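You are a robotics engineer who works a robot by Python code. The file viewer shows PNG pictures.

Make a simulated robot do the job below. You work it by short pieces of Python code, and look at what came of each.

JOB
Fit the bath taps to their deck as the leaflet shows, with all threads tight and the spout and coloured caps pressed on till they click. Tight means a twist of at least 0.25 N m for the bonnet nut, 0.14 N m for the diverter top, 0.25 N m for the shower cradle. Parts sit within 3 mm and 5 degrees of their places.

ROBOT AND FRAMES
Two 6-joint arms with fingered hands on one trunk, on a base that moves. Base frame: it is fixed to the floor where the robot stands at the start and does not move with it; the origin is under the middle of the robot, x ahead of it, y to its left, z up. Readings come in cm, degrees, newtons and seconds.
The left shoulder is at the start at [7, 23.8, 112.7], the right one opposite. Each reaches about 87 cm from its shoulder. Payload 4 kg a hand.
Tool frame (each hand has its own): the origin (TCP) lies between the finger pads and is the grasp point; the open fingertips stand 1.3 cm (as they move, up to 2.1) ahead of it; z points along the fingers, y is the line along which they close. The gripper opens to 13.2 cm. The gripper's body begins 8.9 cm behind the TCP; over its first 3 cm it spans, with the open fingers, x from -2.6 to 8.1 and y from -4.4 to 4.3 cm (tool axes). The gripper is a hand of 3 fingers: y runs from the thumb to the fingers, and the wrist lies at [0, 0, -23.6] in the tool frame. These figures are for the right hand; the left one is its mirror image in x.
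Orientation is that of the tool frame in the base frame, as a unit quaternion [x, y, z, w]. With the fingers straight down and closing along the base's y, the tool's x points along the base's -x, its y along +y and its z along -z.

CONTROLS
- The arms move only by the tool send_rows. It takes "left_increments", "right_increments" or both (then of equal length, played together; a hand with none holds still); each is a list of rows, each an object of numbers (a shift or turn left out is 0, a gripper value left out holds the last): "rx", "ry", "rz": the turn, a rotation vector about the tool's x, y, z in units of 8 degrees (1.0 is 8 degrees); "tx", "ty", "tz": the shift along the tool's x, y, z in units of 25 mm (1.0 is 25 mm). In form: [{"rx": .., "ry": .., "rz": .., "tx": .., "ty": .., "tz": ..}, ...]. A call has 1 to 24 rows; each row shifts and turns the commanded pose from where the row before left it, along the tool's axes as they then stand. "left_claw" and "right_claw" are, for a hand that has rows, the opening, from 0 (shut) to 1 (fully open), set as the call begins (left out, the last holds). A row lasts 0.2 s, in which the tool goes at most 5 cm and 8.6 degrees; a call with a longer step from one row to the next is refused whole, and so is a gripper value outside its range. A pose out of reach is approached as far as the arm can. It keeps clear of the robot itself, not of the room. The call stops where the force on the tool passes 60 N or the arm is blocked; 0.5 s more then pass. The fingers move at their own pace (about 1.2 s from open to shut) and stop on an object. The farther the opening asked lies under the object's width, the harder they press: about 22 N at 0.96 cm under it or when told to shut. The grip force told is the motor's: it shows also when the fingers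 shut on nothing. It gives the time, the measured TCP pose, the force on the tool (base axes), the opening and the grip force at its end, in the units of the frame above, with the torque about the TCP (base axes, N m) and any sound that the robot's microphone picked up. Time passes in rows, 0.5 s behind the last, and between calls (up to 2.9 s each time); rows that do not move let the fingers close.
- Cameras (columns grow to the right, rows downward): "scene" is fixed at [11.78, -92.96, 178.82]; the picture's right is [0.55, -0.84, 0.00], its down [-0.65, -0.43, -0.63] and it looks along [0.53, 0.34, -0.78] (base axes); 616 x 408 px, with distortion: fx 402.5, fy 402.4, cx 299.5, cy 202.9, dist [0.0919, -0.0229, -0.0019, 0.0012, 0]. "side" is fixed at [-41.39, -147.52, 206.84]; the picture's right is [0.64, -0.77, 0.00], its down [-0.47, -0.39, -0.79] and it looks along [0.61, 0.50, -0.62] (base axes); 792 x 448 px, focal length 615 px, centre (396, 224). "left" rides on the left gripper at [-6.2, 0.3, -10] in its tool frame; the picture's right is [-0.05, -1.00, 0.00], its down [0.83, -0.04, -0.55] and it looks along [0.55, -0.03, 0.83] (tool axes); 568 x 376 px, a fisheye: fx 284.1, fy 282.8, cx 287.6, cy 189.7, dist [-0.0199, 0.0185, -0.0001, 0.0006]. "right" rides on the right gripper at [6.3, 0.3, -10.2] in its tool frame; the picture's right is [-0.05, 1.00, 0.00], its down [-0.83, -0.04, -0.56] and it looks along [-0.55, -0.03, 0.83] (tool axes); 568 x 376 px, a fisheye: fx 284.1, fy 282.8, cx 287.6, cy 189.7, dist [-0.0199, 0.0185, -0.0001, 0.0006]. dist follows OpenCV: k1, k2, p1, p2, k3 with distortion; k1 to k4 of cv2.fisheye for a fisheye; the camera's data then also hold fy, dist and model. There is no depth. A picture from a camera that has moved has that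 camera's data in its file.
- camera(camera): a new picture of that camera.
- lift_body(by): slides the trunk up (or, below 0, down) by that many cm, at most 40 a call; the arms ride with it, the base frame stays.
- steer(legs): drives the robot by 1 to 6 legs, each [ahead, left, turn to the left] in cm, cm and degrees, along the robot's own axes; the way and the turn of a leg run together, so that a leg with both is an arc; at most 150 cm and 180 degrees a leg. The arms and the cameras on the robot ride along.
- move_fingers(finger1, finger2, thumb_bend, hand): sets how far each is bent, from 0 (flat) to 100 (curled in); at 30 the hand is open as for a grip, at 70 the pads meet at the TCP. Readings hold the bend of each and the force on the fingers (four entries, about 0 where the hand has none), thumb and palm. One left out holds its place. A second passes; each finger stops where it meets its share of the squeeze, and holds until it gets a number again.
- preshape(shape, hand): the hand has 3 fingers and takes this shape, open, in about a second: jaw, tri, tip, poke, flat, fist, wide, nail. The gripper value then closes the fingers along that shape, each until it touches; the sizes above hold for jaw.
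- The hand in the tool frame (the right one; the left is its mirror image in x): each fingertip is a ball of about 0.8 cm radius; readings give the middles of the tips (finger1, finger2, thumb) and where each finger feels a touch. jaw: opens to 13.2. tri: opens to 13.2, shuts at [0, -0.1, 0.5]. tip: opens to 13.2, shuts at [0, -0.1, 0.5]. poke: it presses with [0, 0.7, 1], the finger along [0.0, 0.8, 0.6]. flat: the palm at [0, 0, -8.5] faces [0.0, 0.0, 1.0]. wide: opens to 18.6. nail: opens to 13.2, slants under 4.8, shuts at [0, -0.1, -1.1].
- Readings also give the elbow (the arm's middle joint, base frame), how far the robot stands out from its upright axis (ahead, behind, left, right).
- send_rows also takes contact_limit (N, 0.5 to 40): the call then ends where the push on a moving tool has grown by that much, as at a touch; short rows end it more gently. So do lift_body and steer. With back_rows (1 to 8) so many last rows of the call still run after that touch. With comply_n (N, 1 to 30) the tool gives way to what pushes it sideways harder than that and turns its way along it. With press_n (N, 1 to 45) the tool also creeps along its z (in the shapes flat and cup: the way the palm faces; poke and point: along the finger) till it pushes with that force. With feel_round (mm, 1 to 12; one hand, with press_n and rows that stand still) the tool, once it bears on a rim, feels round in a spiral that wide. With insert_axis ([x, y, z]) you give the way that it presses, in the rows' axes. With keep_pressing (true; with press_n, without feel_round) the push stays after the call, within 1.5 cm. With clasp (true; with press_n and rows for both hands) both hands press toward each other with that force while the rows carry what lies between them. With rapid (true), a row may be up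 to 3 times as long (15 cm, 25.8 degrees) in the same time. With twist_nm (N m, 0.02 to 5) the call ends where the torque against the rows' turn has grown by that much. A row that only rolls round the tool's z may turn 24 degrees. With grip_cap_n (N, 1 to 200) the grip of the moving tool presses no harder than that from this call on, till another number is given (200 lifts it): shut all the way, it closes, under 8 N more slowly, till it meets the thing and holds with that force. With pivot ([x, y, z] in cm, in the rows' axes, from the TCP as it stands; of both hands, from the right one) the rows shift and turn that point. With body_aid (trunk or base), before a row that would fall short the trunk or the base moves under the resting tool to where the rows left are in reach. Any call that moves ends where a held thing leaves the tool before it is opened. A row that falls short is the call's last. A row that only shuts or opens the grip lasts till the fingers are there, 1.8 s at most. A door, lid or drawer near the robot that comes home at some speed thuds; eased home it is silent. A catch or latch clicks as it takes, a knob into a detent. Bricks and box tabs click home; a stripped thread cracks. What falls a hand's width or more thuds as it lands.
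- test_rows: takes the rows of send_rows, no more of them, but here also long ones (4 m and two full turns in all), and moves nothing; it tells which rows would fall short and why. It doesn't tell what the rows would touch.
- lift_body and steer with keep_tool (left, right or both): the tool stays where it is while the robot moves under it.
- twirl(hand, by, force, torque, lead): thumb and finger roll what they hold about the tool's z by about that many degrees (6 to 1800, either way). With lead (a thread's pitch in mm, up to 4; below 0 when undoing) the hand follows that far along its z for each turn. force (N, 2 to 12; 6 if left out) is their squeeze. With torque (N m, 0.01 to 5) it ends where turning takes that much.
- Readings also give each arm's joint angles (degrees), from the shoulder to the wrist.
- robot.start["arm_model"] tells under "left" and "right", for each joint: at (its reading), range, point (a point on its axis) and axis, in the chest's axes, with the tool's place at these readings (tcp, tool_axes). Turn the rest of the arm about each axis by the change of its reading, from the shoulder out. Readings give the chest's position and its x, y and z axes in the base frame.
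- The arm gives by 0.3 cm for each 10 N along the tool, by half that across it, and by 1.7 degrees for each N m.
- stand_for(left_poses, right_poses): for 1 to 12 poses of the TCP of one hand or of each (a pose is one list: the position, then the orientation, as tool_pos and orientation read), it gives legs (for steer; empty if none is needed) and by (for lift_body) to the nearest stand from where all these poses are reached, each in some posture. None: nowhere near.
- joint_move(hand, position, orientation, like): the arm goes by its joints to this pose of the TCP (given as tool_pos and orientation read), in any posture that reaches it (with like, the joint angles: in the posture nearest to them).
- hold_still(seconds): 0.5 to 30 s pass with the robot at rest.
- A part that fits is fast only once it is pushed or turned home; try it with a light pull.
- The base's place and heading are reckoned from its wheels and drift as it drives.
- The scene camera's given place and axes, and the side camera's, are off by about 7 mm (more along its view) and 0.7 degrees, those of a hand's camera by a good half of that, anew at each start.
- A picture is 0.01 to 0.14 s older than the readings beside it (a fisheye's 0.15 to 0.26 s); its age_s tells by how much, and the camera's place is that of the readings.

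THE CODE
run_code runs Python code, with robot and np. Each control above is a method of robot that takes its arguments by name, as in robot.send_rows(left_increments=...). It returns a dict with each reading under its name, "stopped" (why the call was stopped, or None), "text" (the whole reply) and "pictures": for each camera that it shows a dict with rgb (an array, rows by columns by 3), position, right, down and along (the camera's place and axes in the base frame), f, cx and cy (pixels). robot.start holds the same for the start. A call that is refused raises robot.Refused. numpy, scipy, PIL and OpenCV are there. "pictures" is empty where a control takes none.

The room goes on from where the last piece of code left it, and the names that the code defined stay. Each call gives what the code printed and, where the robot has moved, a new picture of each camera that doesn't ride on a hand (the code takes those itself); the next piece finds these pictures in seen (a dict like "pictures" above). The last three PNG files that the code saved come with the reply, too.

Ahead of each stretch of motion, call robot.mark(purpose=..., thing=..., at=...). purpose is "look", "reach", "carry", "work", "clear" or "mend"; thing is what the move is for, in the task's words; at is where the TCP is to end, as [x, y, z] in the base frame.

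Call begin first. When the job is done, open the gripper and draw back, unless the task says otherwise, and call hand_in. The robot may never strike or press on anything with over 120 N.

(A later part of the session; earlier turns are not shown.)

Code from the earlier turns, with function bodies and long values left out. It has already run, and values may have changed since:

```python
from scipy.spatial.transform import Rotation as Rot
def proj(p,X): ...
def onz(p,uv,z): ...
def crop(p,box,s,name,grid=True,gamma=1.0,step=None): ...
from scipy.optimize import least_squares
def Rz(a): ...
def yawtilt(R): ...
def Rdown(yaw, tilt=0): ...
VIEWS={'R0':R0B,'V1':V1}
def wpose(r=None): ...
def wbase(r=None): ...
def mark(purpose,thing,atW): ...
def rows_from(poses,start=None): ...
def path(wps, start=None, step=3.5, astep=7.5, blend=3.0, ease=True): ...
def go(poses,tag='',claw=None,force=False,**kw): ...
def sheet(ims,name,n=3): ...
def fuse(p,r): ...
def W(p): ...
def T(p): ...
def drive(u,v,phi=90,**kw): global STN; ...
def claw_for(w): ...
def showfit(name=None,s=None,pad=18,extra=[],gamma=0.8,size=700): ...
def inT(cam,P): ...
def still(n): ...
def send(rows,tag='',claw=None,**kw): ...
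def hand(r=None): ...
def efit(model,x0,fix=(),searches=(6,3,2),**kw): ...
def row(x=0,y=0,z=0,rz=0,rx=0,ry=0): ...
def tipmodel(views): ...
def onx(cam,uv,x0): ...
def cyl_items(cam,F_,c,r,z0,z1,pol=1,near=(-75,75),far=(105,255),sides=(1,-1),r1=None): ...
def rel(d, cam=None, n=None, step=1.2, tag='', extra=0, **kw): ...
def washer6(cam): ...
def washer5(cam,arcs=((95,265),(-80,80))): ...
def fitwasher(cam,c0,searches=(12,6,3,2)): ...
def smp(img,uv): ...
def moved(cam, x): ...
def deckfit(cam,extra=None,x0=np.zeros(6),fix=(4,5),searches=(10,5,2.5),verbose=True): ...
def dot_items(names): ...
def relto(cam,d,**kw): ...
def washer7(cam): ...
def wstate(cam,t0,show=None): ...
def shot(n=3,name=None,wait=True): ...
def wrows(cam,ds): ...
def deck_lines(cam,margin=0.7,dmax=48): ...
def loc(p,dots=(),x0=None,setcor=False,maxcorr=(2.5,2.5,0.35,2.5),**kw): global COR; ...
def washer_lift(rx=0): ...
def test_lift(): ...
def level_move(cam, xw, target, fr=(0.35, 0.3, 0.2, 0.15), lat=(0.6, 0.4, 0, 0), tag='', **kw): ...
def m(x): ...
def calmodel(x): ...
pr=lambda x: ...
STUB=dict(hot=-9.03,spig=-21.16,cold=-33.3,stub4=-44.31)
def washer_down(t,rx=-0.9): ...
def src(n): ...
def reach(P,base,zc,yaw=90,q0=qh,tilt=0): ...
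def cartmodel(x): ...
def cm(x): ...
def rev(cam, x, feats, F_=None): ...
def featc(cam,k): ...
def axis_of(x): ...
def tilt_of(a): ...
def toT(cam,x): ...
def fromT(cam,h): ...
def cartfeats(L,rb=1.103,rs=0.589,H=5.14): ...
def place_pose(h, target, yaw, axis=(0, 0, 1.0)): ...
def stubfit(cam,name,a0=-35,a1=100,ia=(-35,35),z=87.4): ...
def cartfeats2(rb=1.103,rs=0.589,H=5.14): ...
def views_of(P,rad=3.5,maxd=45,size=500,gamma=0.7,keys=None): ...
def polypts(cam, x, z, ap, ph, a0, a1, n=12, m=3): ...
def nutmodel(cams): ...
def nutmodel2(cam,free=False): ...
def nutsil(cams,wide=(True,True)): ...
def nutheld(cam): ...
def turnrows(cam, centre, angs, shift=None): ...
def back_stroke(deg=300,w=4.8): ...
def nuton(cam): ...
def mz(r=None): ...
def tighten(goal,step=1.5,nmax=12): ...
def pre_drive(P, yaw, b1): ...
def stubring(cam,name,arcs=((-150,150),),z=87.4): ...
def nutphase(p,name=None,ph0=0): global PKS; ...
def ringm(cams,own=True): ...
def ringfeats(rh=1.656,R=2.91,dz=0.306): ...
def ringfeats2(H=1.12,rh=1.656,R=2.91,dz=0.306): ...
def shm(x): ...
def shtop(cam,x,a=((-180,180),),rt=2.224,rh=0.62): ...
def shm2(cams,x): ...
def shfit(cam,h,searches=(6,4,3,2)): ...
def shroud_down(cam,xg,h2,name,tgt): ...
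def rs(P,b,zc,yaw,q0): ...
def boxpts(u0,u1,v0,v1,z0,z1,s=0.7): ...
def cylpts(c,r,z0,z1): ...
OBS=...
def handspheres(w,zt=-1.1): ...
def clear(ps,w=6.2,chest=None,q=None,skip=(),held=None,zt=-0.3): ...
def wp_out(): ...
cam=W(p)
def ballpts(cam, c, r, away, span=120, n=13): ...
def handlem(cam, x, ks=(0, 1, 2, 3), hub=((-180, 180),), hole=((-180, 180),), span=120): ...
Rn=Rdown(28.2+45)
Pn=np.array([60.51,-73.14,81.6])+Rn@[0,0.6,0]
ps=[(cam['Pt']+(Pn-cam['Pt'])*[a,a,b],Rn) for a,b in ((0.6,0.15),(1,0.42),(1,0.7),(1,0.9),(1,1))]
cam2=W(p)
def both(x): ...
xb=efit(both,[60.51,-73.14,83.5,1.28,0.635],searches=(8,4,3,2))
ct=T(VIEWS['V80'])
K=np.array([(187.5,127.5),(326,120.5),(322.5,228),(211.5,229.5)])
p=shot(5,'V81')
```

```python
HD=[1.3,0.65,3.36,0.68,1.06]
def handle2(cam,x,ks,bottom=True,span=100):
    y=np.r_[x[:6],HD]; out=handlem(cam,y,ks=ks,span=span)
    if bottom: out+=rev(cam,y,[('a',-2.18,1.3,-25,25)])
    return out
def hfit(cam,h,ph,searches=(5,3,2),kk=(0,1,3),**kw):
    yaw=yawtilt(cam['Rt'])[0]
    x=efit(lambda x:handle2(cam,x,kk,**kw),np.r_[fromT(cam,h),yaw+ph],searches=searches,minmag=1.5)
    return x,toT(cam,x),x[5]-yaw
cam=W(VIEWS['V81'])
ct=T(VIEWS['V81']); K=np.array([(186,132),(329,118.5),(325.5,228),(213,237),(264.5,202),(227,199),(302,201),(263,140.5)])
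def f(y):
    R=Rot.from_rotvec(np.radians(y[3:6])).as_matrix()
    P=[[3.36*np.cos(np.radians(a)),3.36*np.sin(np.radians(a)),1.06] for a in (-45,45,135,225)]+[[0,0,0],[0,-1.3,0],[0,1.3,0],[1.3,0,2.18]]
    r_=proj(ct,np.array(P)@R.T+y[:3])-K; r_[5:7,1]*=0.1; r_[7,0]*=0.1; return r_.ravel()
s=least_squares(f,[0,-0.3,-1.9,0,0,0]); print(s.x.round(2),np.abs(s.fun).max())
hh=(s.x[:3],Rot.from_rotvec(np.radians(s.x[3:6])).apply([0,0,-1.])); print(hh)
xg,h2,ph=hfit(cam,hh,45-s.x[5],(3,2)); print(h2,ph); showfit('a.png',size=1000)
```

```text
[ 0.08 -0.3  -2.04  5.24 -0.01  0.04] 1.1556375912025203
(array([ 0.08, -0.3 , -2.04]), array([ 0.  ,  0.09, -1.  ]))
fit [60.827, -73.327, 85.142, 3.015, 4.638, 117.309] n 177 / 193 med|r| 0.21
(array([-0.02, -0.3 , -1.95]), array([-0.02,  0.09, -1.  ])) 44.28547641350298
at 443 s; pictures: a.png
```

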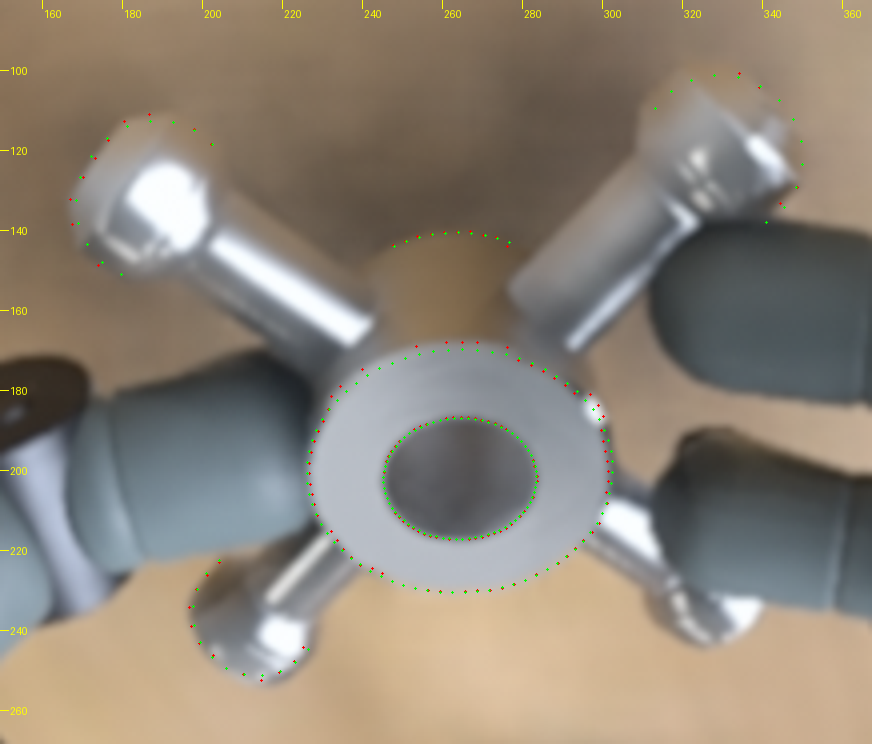

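```python
hh=(np.array([0.0,-0.3,-1.98]),np.array([-0.01,0.09,-1.])/1.004); ph=44.6
Pp,Rp=place_pose(hh,[61.83,-33.25,93.0+2.2+0.9],90-ph); print(Pp)
P0,R0=wpose()
held=[[0,-0.3,-0.9,1.4]]+[[2.4*a,-0.3+2.4*b,-0.9,0.75] for a in (1,-1) for b in (1,-1)]
ps=path([(P0+[-0.3,0,6],R0),[60.8,-67,93.2],[61.5,-50,94.3],(Pp,Rp)],step=3.6,blend=2.5); Q=clear(ps,w=2.8,zt=-1.1,held=held)
r=go(ps,'hover'); hand()
p=shot(5,'V82'); crop(p,(0,0,568,376),2.5,'a.png',gamma=0.8); cam=loc(p,()); 
xg,h2,ph2=hfit(cam,hh,ph,(4,3,2)); print(h2,ph2); showfit('b.png',size=800)
```

```text
[ 62.16 -33.6   94.15]
check n 14 err 0.00 qmin [-45.  12.  42.   5. -96. 114.] qmax [ 38.  40. 117.  32. -62. 127.] qend [ 38.  12.  42.   5. -85. 124.] elbow zmin 118
{'handset': (2.9, 1, [1.0, 5.0, -6.0]), 'spout': (3.6, 4, [0.0, -0.0, -1.0]), 'cold': (0.6, 13, [0.0, -0.0, -1.0])}
hover t446.2 P [ 62.01 -33.41  93.84] yaw 45.3 tilt 5.4 F [ 0.41  0.76 -1.3 ] M [ 0.02 -0.01 -0.01] w 2.67 gf 12.5 q [38, 12, 0, 42, 5, -85, 124] base [ 22.89 -89.59  87.76] zc 148.1 STOP: None
    right_touch : [[1.72, 1.93, -0.58], [-1.7, 1.83, -0.59], [0.08, -1.63, -0.89]]
    right joints allow a turn about the tool's z of : [40.0, -290.0]
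    stops so far : 1
   tips [[1.2, 2.1, -1.12], [-1.23, 2.12, -1.02], [-0.02, -2.19, -1.17]] bend [67.0, 67.0, 51.0] ff [16.4, 15.4, 0.1, 0.0, 9.4, 0.1]
fit [-0.138, -0.074, 0.123, -0.126, 0.0, 0.0] n 101 / 101 med|r| 0.09
   TCP true [ 62.   -33.44  93.99] corr [-0.14 -0.07  0.12 -0.13]
fit [61.794, -33.103, 95.933, 0.642, 0.417, 89.499] n 184 / 193 med|r| 0.23
(array([ 0.07, -0.2 , -1.97]), array([-0.01,  0.11, -0.99])) 44.268904538853086
at 447 s; pictures: scene, side, a.png, b.png
```

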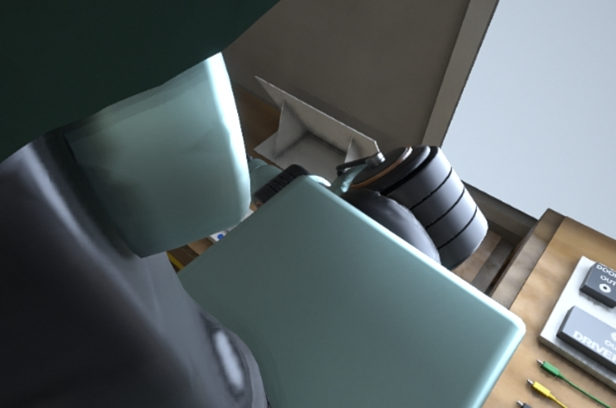

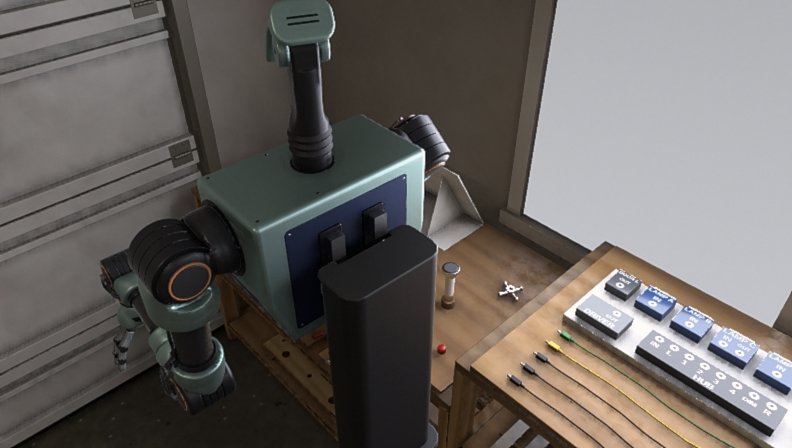

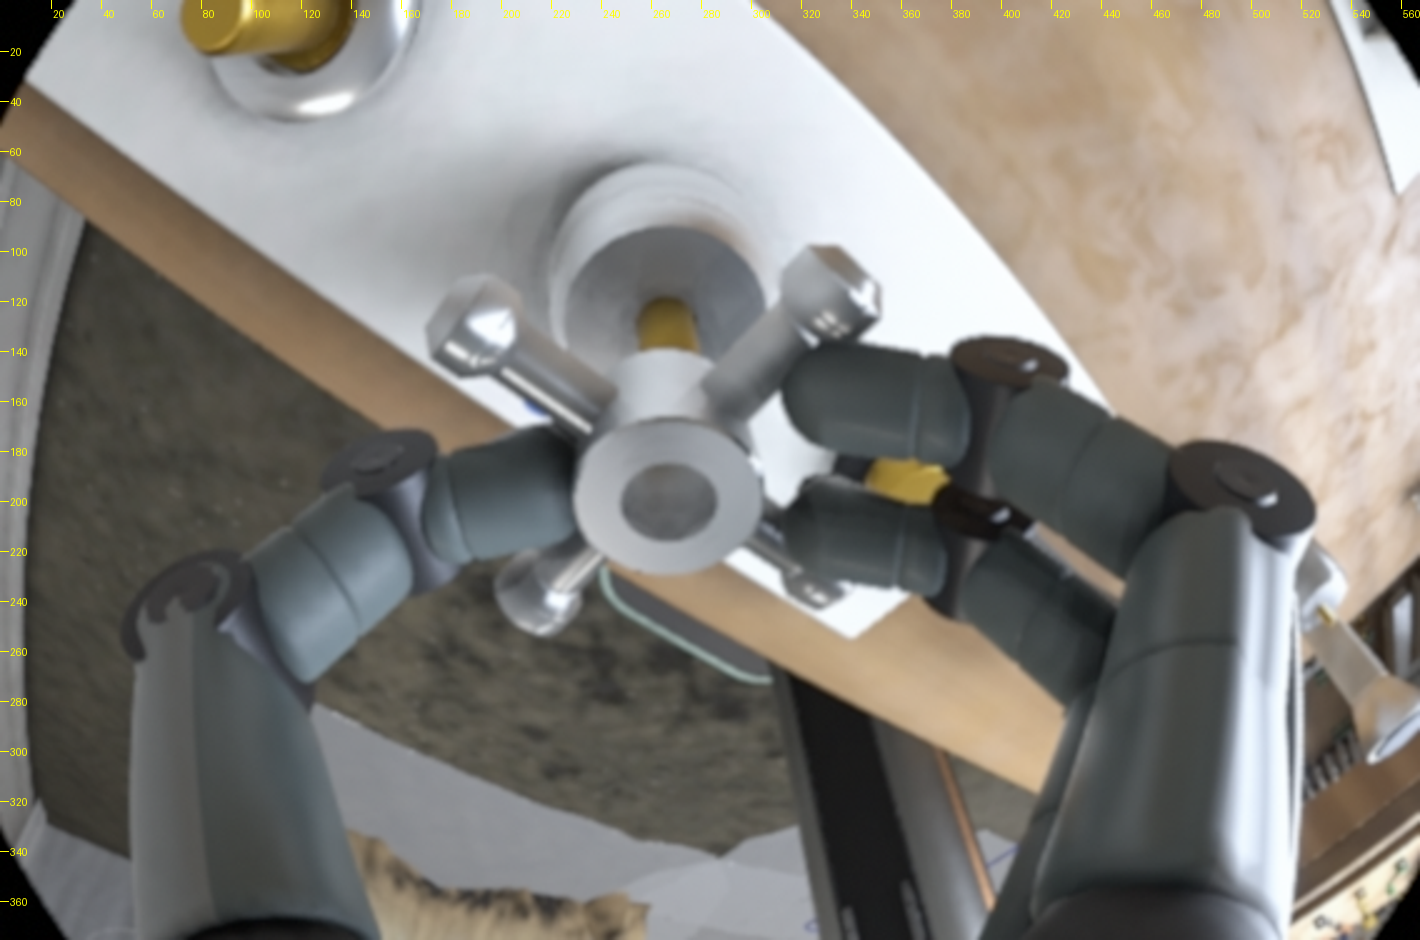

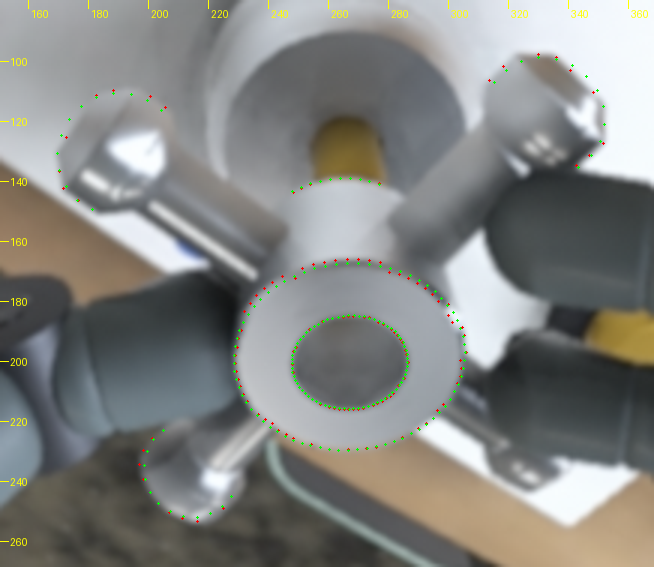

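```python
def spindlefit(cam,name):
    return efit(lambda s:rev(cam,s,[('a',0,2.2,-75,75),('s',0.4,0.589,1.9,0.589,1,'rb',-1),('s',0.4,0.589,1.9,0.589,-1,'rb',-1),('a',0.08,0.64,-70,70,'rb',-1)]),[61.83,STUB[name],89.36,0,0],fix=[2,3,4],searches=(5,3,2))
s=spindlefit(cam,'cold'); showfit('b.png',size=600)
e=xg[:3]-axis_of(xg)*2.2-s[:3]; print('hub foot - spindle',e)
def lower_rows(cam,xg,tgt,dzs,nlat=2,dyaw=0):
    # level the part about its reference point and shift it onto tgt in the first rows, then straight down
    dR=Rot.from_rotvec([0,0,np.radians(dyaw)])*Rot.from_rotvec(-np.radians([xg[3],xg[4],0])); ps=[]; z=0
    for i,d in enumerate(dzs):
        z+=d; b=min(1,(i+1)/nlat); Rr=Rot.from_rotvec(dR.as_rotvec()*b).as_matrix()
        ps.append((xg[:3]+np.r_[(np.array(tgt[:2])-xg[:2])*b,-z]+Rr@(cam['Pt']-xg[:3]),Rr@cam['Rt']))
    return rows_from(ps,(cam['Pt'],cam['Rt']))
if np.linalg.norm(e[:2])<0.4:
    r=send(lower_rows(cam,xg,s,[0.15,0.2,0.25,0.25,0.25,0.3,0.35,0.45,0.5,0.5,0.45,0.35,0.3,0.25,0.2],dyaw=90-xg[5]),'down',contact_limit=3.5); hand()
    p=shot(4,'V83',wait=False); crop(p,(150,60,400,320),4,'a.png',gamma=0.8)
```

```text
fit [61.865, -33.252, 89.36, 0.0, 0.0] n 72 / 74 med|r| 0.20
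hub foot - spindle [-0.09  0.17  4.37]
down t450.2 P [ 62.09 -33.49  89.65] yaw 45.7 tilt 5.9 F [0.1  0.82 1.3 ] M [ 0.04  0.01 -0.01] w 2.67 gf 11.9 q [50, 10, 0, 11, 2, -66, 123] base [ 22.89 -89.59  87.76] zc 148.3 STOP: None
    right_touch : [[1.72, 1.91, -0.6], [-1.71, 1.94, -0.63], [0.07, -1.69, -0.84]]
    right hand out of reach, approached as far as the arm can : row 15 (row 15: the arm is stretched; short by 0.4 cm and 0.0 degrees)
    right joints allow a turn about the tool's z of : [50.0, -290.0]
    stops so far : 1
   tips [[1.2, 2.1, -1.12], [-1.23, 2.12, -1.02], [0.02, -2.26, -1.3]] bend [67.0, 67.0, 51.0] ff [15.7, 14.8, 0.0, 0.0, 10.2, 0.0]
at 450 s; pictures: scene, side, b.png, a.png
```

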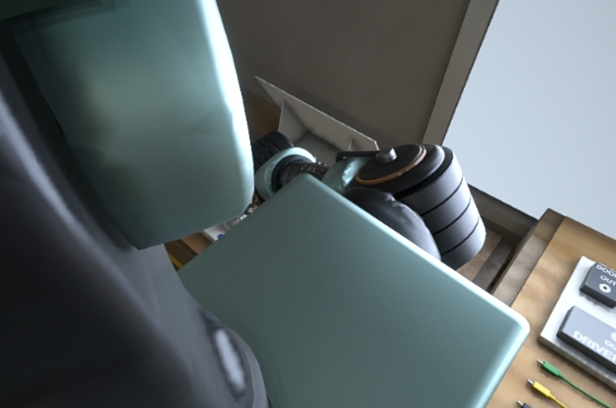

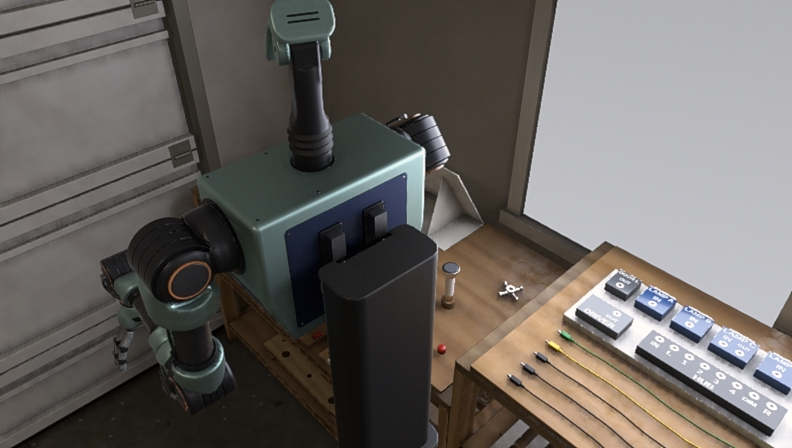

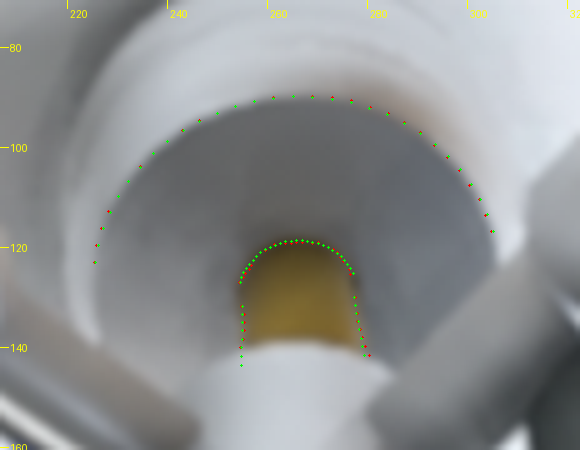

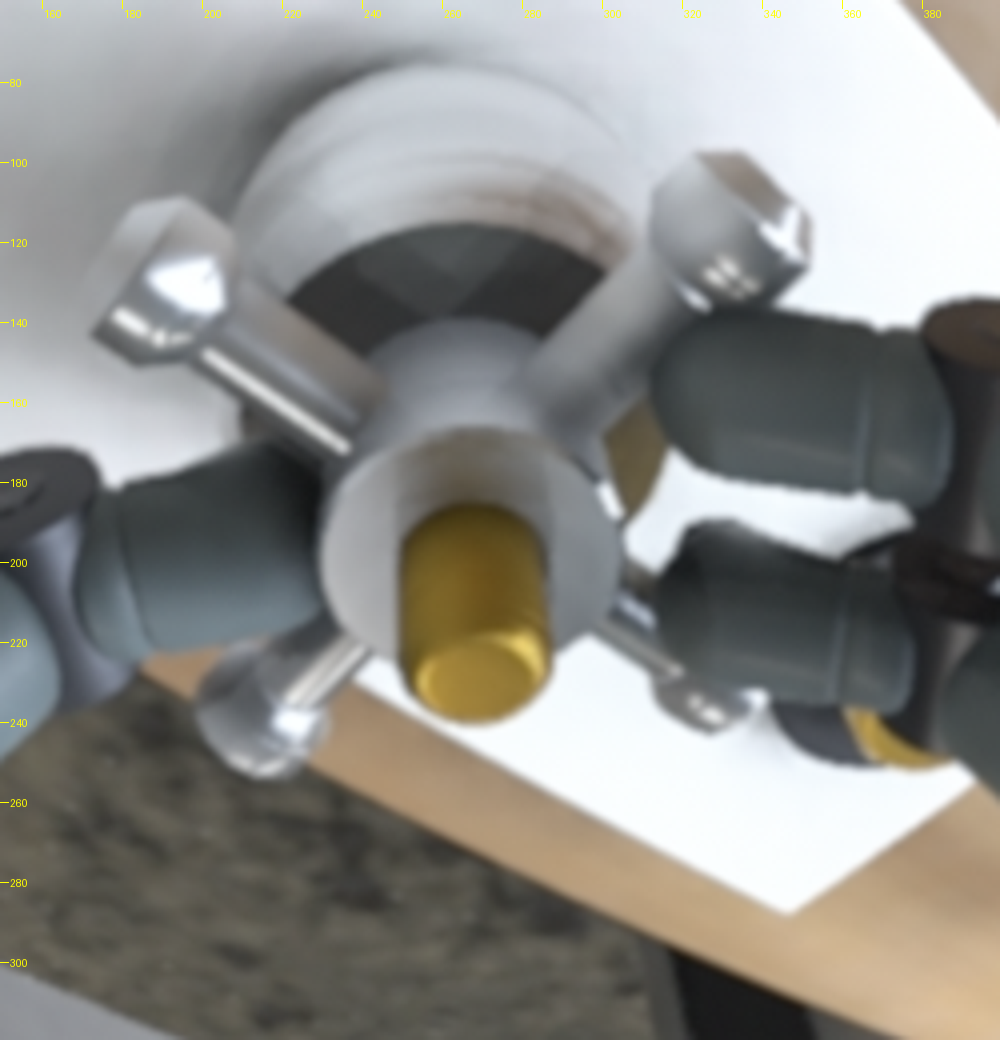

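```python
mark('clear','cross handle',[62.1,-33.5,93.5])
cam=W(p)
r=send(wrows(cam,[[0,0,.25],[0,0,.15],[0,0,0.1],[0,0,0.3],[0,0,0.8],[0,0,1.0],[0,0,0.7]]),'release',claw=claw_for(4.7)); hand()
p=shot(5,'V84'); cam=loc(p,())
xg=efit(lambda x:handlem(cam,np.r_[x,HD],hub=((-130,130),),hole=((-80,80),),span=100),[61.85,-33.25,91.6,0,0,90],searches=(5,3,2),minmag=1.5); showfit('a.png',size=900)
sheet(views_of([89.1,-81.7,82.8],rad=5.5,maxd=70,size=450)[:12],'b.png',4)
```

```text
release t451.9 P [ 62.15 -33.78  93.04] yaw 45.7 tilt 6.0 F [-0.28 -0.14 -0.2 ] M [-0.03 -0.01 -0.02] w 4.91 gf 0.1 q [39, 11, 0, 40, 4, -83, 124] base [ 22.89 -89.59  87.76] zc 148.2 STOP: None
    right joints allow a turn about the tool's z of : [40.0, -290.0]
    stops so far : 1
   tips [[1.15, 3.16, -0.97], [-1.22, 3.17, -1.01], [0.06, -3.26, -1.18]] bend [59.0, 59.0, 42.0] ff [0.0, 0.1, 0.1, 0.1, 0.0, 0.1]
fit [-0.147, -0.049, 0.021, -0.089, 0.0, 0.0] n 122 / 122 med|r| 0.10
   TCP true [ 62.04 -33.86  92.99] corr [-0.15 -0.05  0.02 -0.09]
fit [61.876, -33.305, 91.639, 0.959, -0.204, 89.445] n 120 / 136 med|r| 0.30
[('V8', 27), ('V7', 29), ('V11', 36), ('V10', 36), ('V9', 36), ('V73', 43), ('V14', 52), ('V17', 53), ('V6', 53), ('V47', 62), ('V46', 62), ('V45', 63), ('V4', 63), ('V3', 63), ('V20', 63), ('V77', 65), ('V5', 66)]
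at 452 s; pictures: scene, side, a.png, b.png
```

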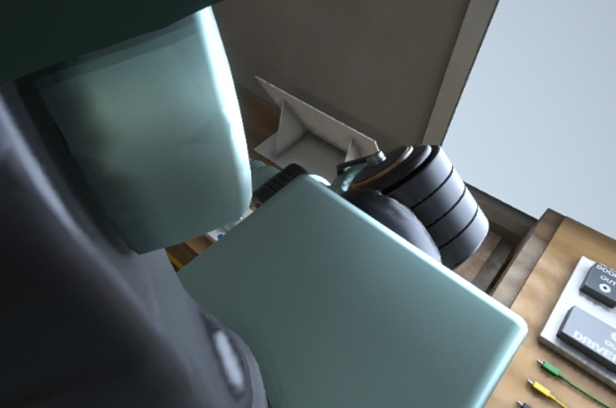

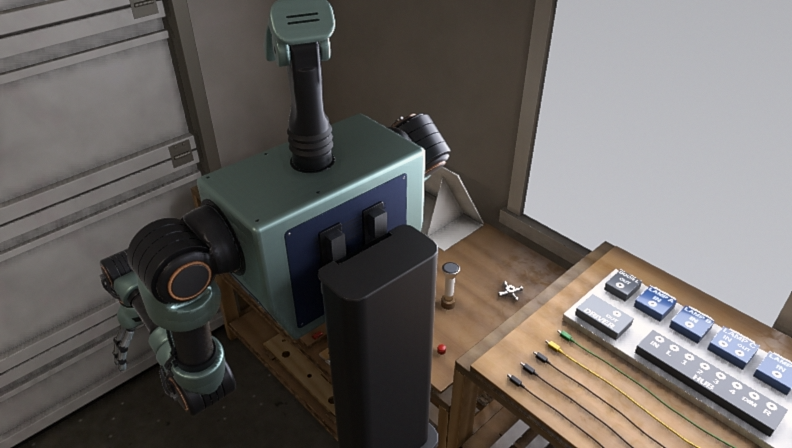

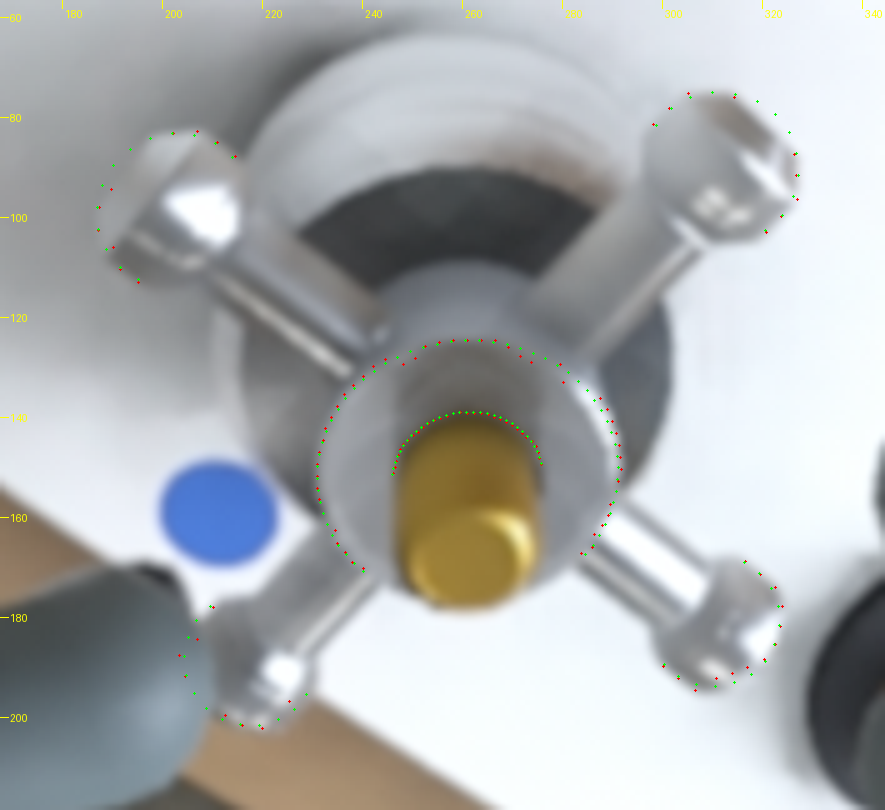

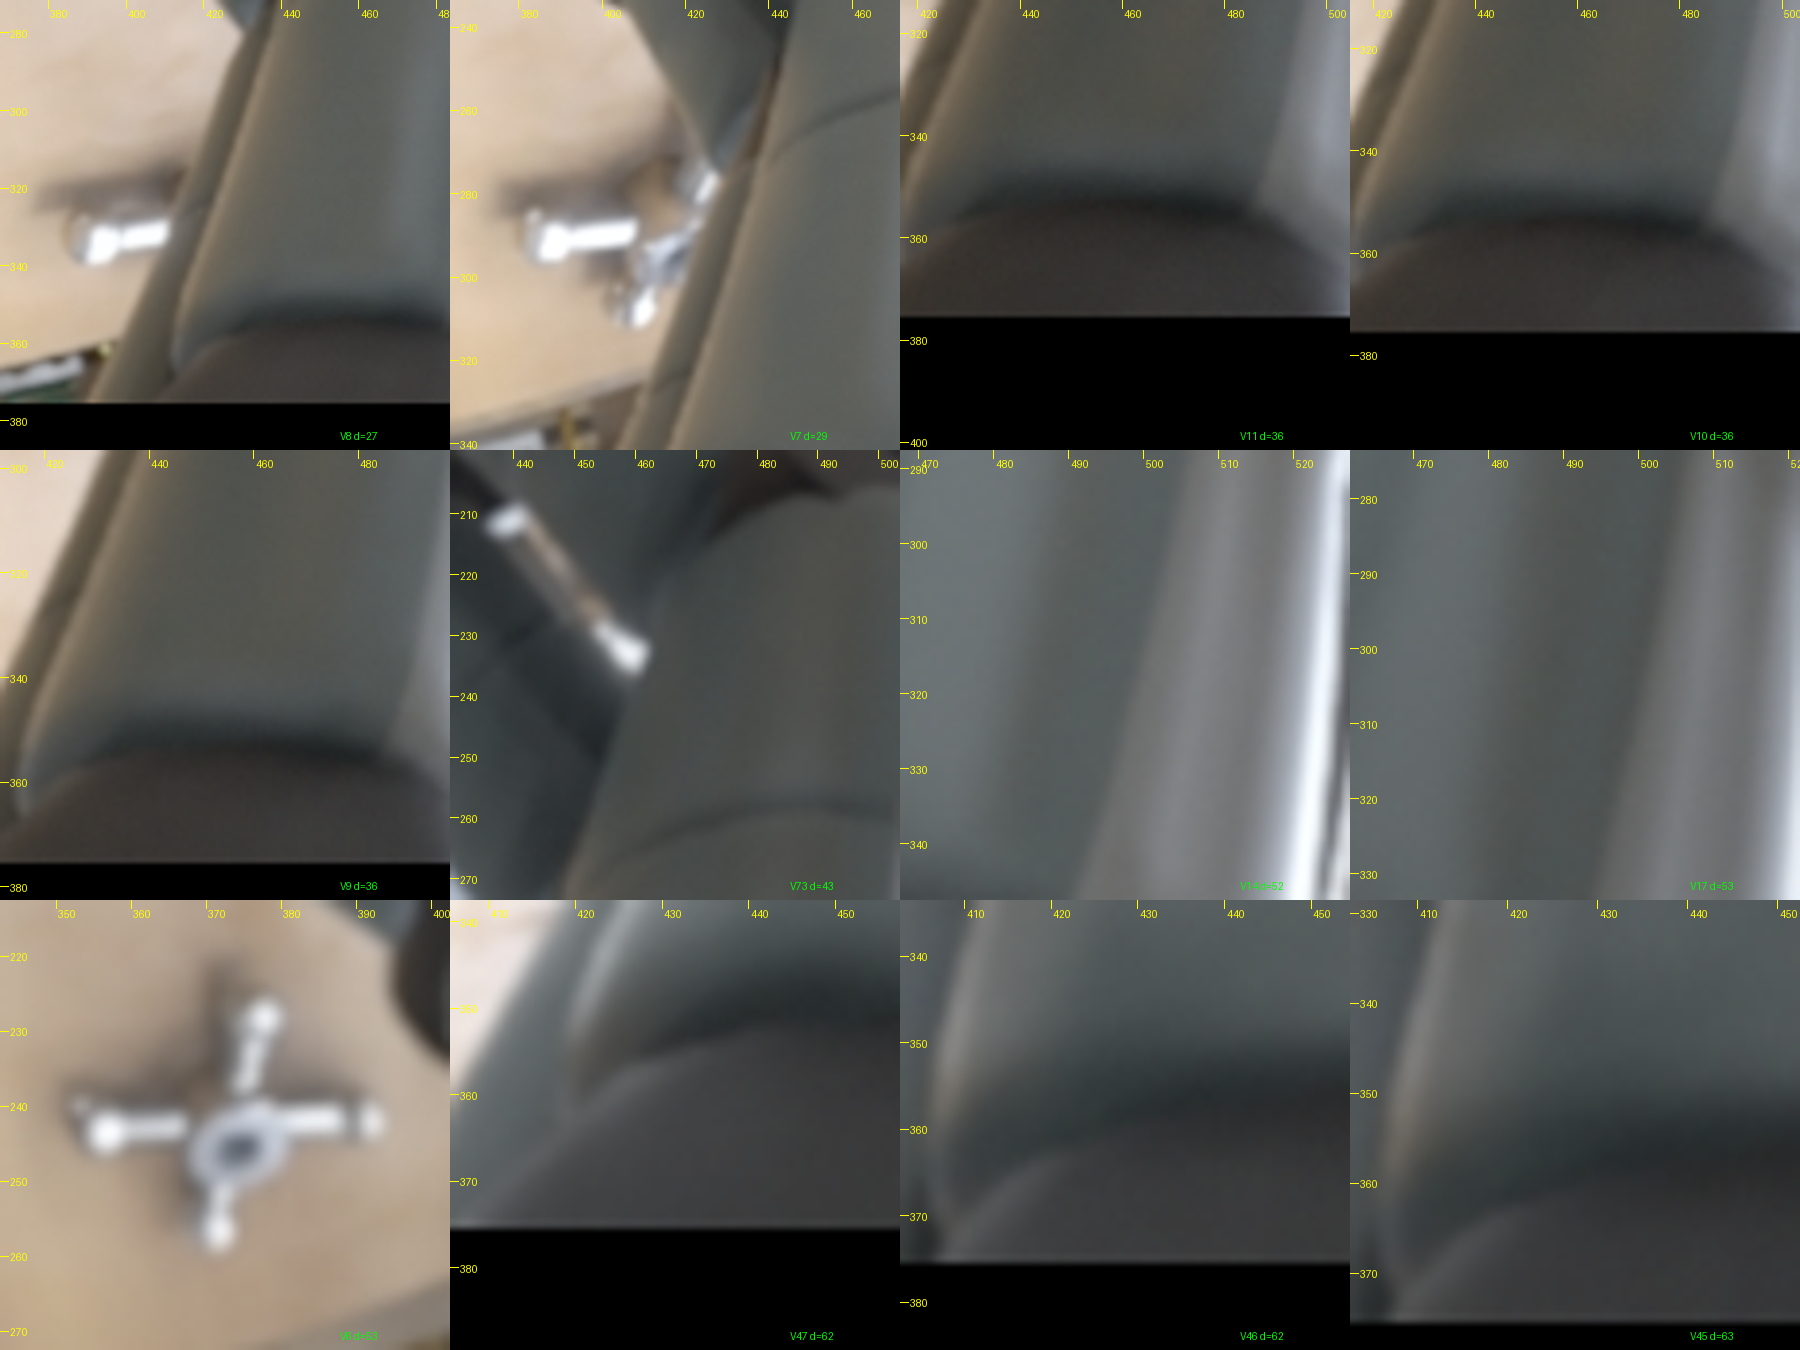

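```python
c=W(VIEWS['V6']); B=onz(c,np.array([(376.5,227.5),(391.5,242),(371,256),(355,242.5)]),82.45); ctr=B.mean(0); D=B-ctr
an=np.degrees(np.arctan2(D[:,1],D[:,0]))%90; print(ctr,an.round(1),np.linalg.norm(D,axis=1))
OBS['cold']=np.r_[cylpts((61.83,-33.25),0.6,88,93),cylpts((61.83,-33.25),2.6,84.5,89.3),cylpts((61.83,-33.25),4.0,90,91.2)]
yawF=an.mean()+45
if yawF<60: yawF+=90
Rn=Rdown(yawF); Pn=np.array([ctr[0],ctr[1],85.5])+Rn@[0,0.5,0]
P0,R0=wpose()
ps=path([(P0+[2,-2,1.2],R0),([76,-51,93],70,0),([86,-66,89],yawF-10,0),(Pn,Rn)],step=3.8,blend=4); Q=clear(ps,w=4.8,zt=-1.1); print(yawF,[(int(q[0]),int(q[1])) for q in Q])
print(rs([Pn[0],Pn[1],81.3],wbase(),148.2,yawF,Q[-1])); tr=robot.test_rows(right_increments=rows_from(ps)[:24])['text']; print(tr[:60])
```

```text
[ 89.14 -81.83  82.45] [67.9 64.9 68.2 64.8] [3.41 3.58 3.42 3.59]
check n 17 err 0.01 qmin [-42.  13.  45.   6. -89.  24.] qmax [ 36.  60.  76.  89. -39. 123.] qend [-42.  58.  60.  89. -39.  24.] elbow zmin 122
{'spout': (3.2, 9, [0.0, -5.0, -2.0]), 'cold': (0.6, 0, [0.0, -3.0, -1.0])}
111.44928290644091 [(35, 13), (29, 17), (22, 21), (17, 26), (11, 31), (5, 36), (0, 41), (-5, 45), (-10, 49), (-15, 52), (-19, 54), (-24, 56), (-29, 58), (-34, 59), (-38, 59), (-41, 58), (-42, 58)]
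(0.0, [-28, 49, 46, 83, -43, 15])
every row is in reach
right fingertips at the last pose, as
at 452 s; pictures: scene, side
```

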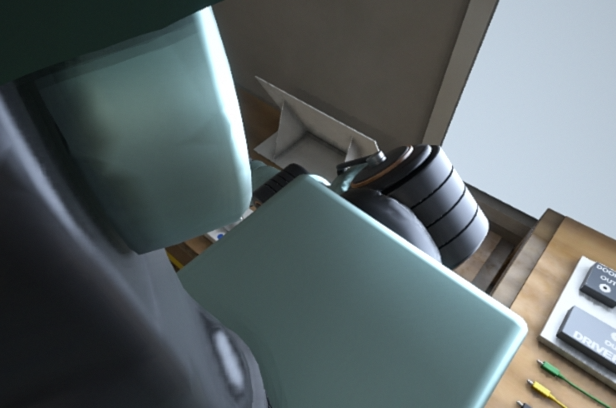

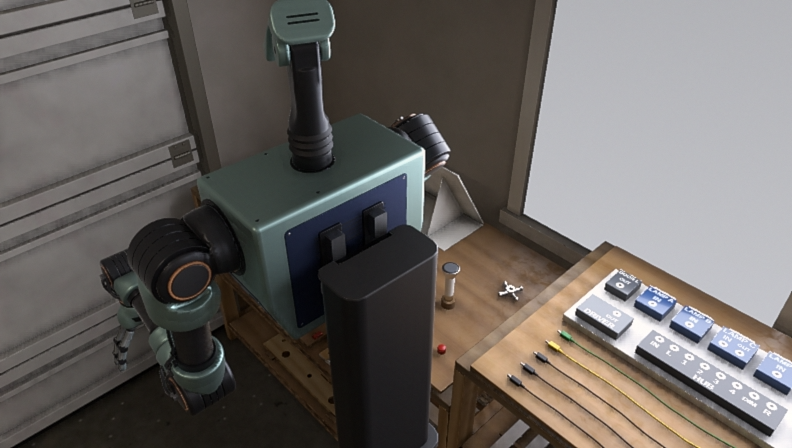

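```python
mark('reach','cross handle',[89.6,-81.7,81.4])
ps=path([(P0+[0.2,-0.2,2.0],R0),([76,-51,93.3],70,0),([86.3,-66,89],yawF-10,0),(Pn,Rn)],step=3.8,blend=4); Q=clear(ps,w=4.8,zt=-1.1)
r=go(ps,'over handle')
p=shot(5,'V85'); cam=W(p)
x=efit(lambda x:handlem(cam,np.r_[x,HD],ks=()),[ctr[0],ctr[1],83.55,0,0,an.mean()],fix=[2,3,4,5],searches=(14,8,4),minmag=1.5)
x=efit(lambda x:handlem(cam,np.r_[x,HD],span=100),x,fix=[3,4],searches=(4,3,2),minmag=1.5); print(inT(cam,x[:3])); showfit('a.png',size=900,pad=30)
```

```text
check n 17 err 0.01 qmin [-42.  12.  45.   5. -90.  24.] qmax [ 37.  59.  77.  89. -39. 124.] qend [-42.  58.  60.  89. -39.  24.] elbow zmin 122
{'spout': (3.4, 9, [0.0, -5.0, -2.0]), 'cold': (1.8, 1, [0.0, -3.0, -1.0])}
over handle t456.4 P [ 89.6  -81.63  85.49] yaw 111.5 tilt 0.2 F [0.87 0.31 0.5 ] M [-0.03 -0.03  0.02] w 4.91 gf 0.2 q [-44, 59, 0, 62, 89, -38, 26] base [ 22.89 -89.58  87.76] zc 148.2 STOP: None
    right joints allow a turn about the tool's z of : [140.0, -190.0]
    stops so far : 1
fit [88.706, -81.667, 83.55, 0.0, 0.0, 66.449] n 143 / 144 med|r| 0.62
fit [88.712, -81.848, 83.197, 0.0, 0.0, 68.287] n 182 / 196 med|r| 0.21
[ 0.16 -0.94  2.28]
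at 457 s; pictures: scene, side, a.png
```

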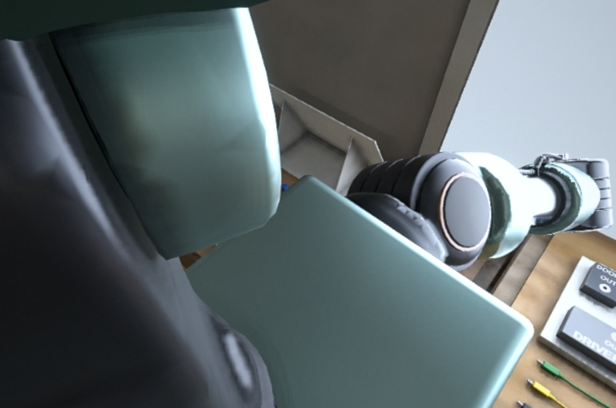

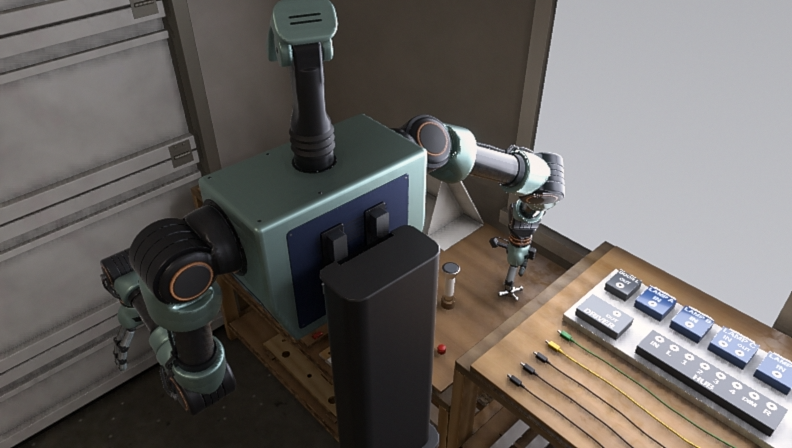

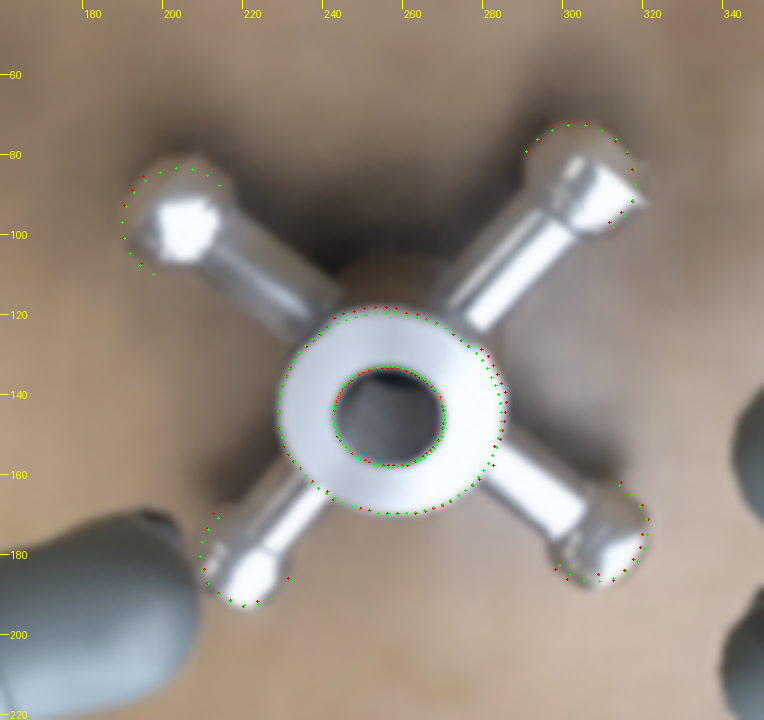

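```python
c0=onz(cam,proj(cam,x[:3]),83.42)
Rn=Rdown(x[5]+45); Pn=np.array([c0[0],c0[1],83.42-2.2])+Rn@[0,0.45,0]
ps=[(cam['Pt']+(Pn-cam['Pt'])*[a,a,b],Rn) for a,b in ((0.6,0.12),(1,0.38),(1,0.66),(1,0.88),(1,1))]
r=send(rows_from(ps,(cam['Pt'],cam['Rt'])),'down',contact_limit=3); hand()
p=shot(5,'V86'); cam2=W(p)
x2=efit(lambda x:handlem(cam2,np.r_[x,HD],span=100)+rev(cam2,np.r_[x,HD],[('a',-2.18,1.3,-25,25)]),np.r_[c0,0,0,x[5]],fix=[3,4],searches=(6,4,3,2),minmag=1.5); t=inT(cam2,x2[:3]); print(t); showfit('b.png',size=700,pad=30)
if abs(t[0])<0.3 and abs(t[1]+0.45)<0.3 and -2.5<t[2]<-1.9:
    r=send(still(1),'pinch',claw=0,grip_cap_n=10); hand()
    mark('carry','cross handle',[61.83,-9.03,89.6])
    r=send([row(z=-0.3),row(z=-0.6),row(z=-0.9)],'lift'); hand()
    p=shot(5,'V87'); cam=W(p)
    xg,hh,ph=hfit(cam,(np.array([0,-0.35,-2.1]),np.array([0,0.02,-1.])),45,(7,4,3,2)); print(hh,ph); showfit('a.png',size=900,pad=20)
```

```text
down t459.1 P [ 89.09 -81.49  81.24] yaw 113.2 tilt 0.3 F [ 0.03 -0.2   0.  ] M [-0.02  0.01 -0.01] w 4.91 gf 0.3 q [-30, 50, 0, 49, 82, -42, 16] base [ 22.89 -89.58  87.76] zc 148.2 STOP: None
    right joints allow a turn about the tool's z of : [150.0, -180.0]
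    stops so far : 1
   tips [[1.15, 3.16, -0.97], [-1.22, 3.17, -1.01], [0.06, -3.26, -1.18]] bend [59.0, 59.0, 42.0] ff [0.1, 0.1, 0.0, 0.0, 0.0, 0.1]
fit [88.768, -81.802, 83.383, 0.0, 0.0, 65.623] n 184 / 206 med|r| 0.29
[-0.1  -0.48 -2.11]
pinch t461.1 P [ 89.09 -81.52  81.24] yaw 113.0 tilt 0.3 F [0.49 0.87 0.1 ] M [ 0.02 -0.03 -0.02] w 3.16 gf 9.6 q [-30, 50, 0, 49, 81, -42, 17] base [ 22.89 -89.59  87.76] zc 148.2 STOP: None
    left_mean force : [-0.1, -0.11, 0.0]
    right_mean force : [0.13, 0.02, 0.2]
    right_touch : [[1.71, 2.1, -1.04], [-1.74, 2.11, -0.97], [-0.02, -1.91, -1.21]]
    right joints allow a turn about the tool's z of : [150.0, -180.0]
    stops so far : 1
   tips [[1.23, 2.25, -1.14], [-1.18, 2.31, -1.1], [0.03, -2.54, -1.18]] bend [66.0, 66.0, 49.0] ff [4.9, 4.5, 0.1, 0.0, 7.4, 0.1]
lift t462.2 P [ 89.25 -81.65  83.12] yaw 113.2 tilt 0.1 F [ 0.43  0.56 -1.6 ] M [ 0.02 -0.01  0.  ] w 3.0 gf 9.6 q [-36, 53, 0, 56, 84, -40, 20] base [ 22.89 -89.59  87.76] zc 148.2 STOP: None
    right_touch : [[1.68, 2.15, -0.95], [-1.67, 2.01, -0.98], [-0.1, -1.88, -1.28]]
    right joints allow a turn about the tool's z of : [150.0, -190.0]
    stops so far : 1
   tips [[1.23, 2.25, -1.14], [-1.2, 2.12, -1.13], [0.03, -2.54, -1.18]] bend [66.0, 67.0, 49.0] ff [5.7, 5.5, 0.0, 0.0, 7.9, 0.0]
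fit [88.81, -81.922, 85.139, 1.188, 1.416, 157.683] n 176 / 193 med|r| 0.22
(array([-0.12, -0.57, -2.1 ]), array([-0.03,  0.01, -1.  ])) 44.41815872155658
at 463 s; pictures: scene, side, b.png, a.png
```

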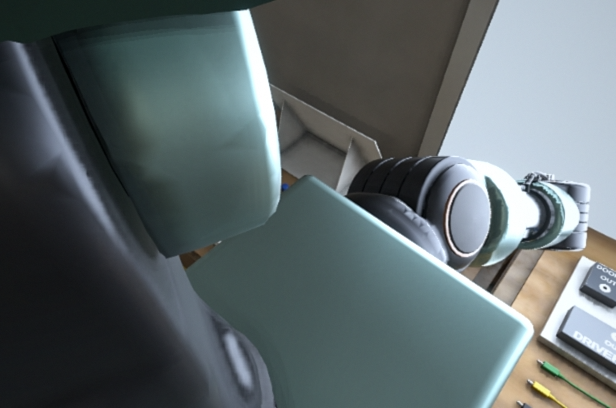

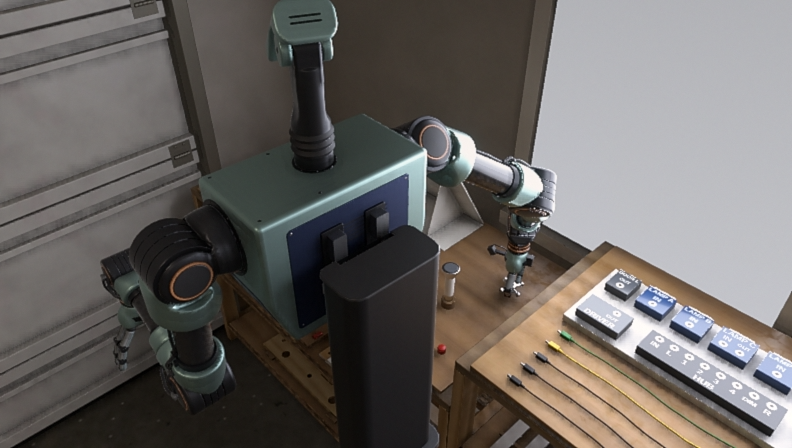

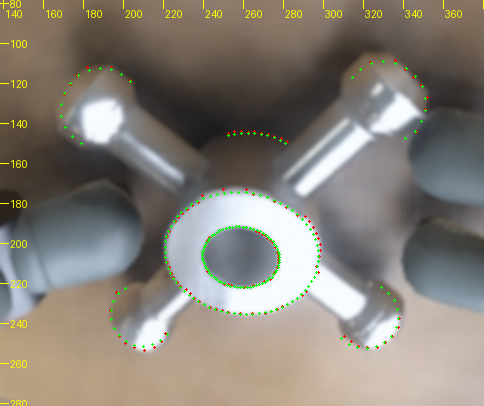

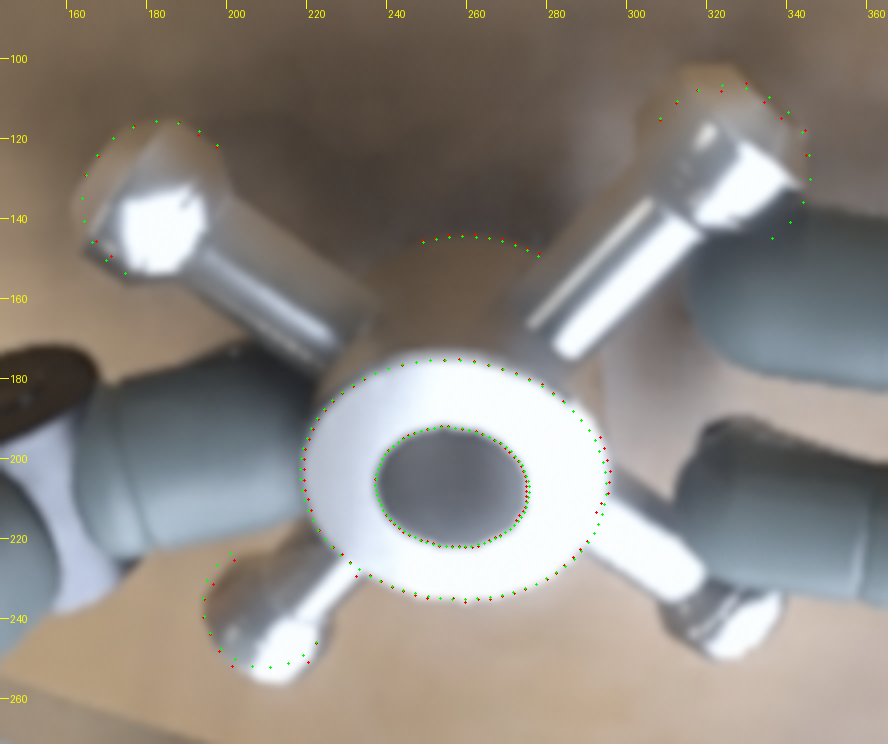

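```python
S2=[24.0,-62,90]
Pp,Rp=place_pose(hh,[61.83,-9.03,93.0+2.2+2.2],180-44.6)
b0=wbase(); d=b0[2]-S2[2]; Pq,_=pre_drive(Pp,0,S2); Rq=Rz(d)@Rp; print(Pq)
P0,R0=wpose()
ps=path([(P0+[-0.3,3,3.2],R0),[86.3,-66,89.5],[76,-51,94.5],(Pq,Rq)],step=3.8,blend=4); Q=clear(ps,w=3,zt=-1.1,held=held)
tr=robot.test_rows(right_increments=rows_from(ps)[:24])['text']; assert 'every row' in tr, tr
r=go(ps,'in'); hand()
r=drive(*S2)
p=shot(5,'V88'); crop(p,(0,0,568,376),2.5,'a.png',gamma=0.8); cam=loc(p,(),setcor=True)
xg,h2,ph2=hfit(cam,hh,ph,(5,3,2)); print(h2,ph2); showfit('b.png',size=800)
```

```text
[ 63.16 -37.68  95.31]
check n 16 err 0.01 qmin [-40.  16.  59.  13. -91.  24.] qmax [ 25.  60.  79.  84. -41.  46.] qend [ 25.  16.  65.  13. -91.  38.] elbow zmin 121
{'cold': (2.6, 15, [2.0, 2.0, -1.0])}
in t466.5 P [ 62.83 -37.68  95.1 ] yaw 133.4 tilt 2.0 F [ 0.43 -0.25 -1.  ] M [-0.02 -0.03  0.01] w 2.79 gf 10.1 q [24, 16, 0, 66, 13, -91, 38] base [ 22.89 -89.58  87.76] zc 148.2 STOP: None
    right_touch : [[1.73, 2.03, -0.95], [-1.75, 2.01, -1.01], [-0.19, -1.8, -1.2]]
    right joints allow a turn about the tool's z of : [130.0, -210.0]
    stops so far : 1
   tips [[1.19, 2.08, -1.17], [-1.2, 2.12, -1.13], [0.04, -2.41, -1.22]] bend [67.0, 68.0, 49.0] ff [6.6, 7.0, 0.1, 0.1, 7.3, 0.1]
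drive t469.2 P [61.73 -7.86 95.28] yaw 135.6 tilt 1.8 F [ 1.24 -0.24 -1.2 ] M [0.04 0.02 0.01] w 2.79 gf 9.7 q [24, 16, 0, 66, 13, -91, 38] base [ 24.16 -61.62  90.16] zc 148.2 STOP: None
    right_touch : [[1.63, 2.01, -1.04], [-1.73, 2.01, -1.0], [-0.12, -1.81, -1.14]]
    stops so far : 1
fit [-0.303, -0.304, 0.124, 0.145, 0.0, 0.0] n 144 / 150 med|r| 0.09
   TCP true [61.57 -8.26 95.31] corr [-0.3  -0.3   0.12  0.15]
fit [61.263, -8.691, 97.336, -1.31, 0.312, 180.632] n 168 / 193 med|r| 0.20
(array([-0.14, -0.5 , -2.03]), array([-0.02,  0.04, -1.  ])) 44.84392008939696
at 470 s; pictures: scene, side, a.png, b.png
```

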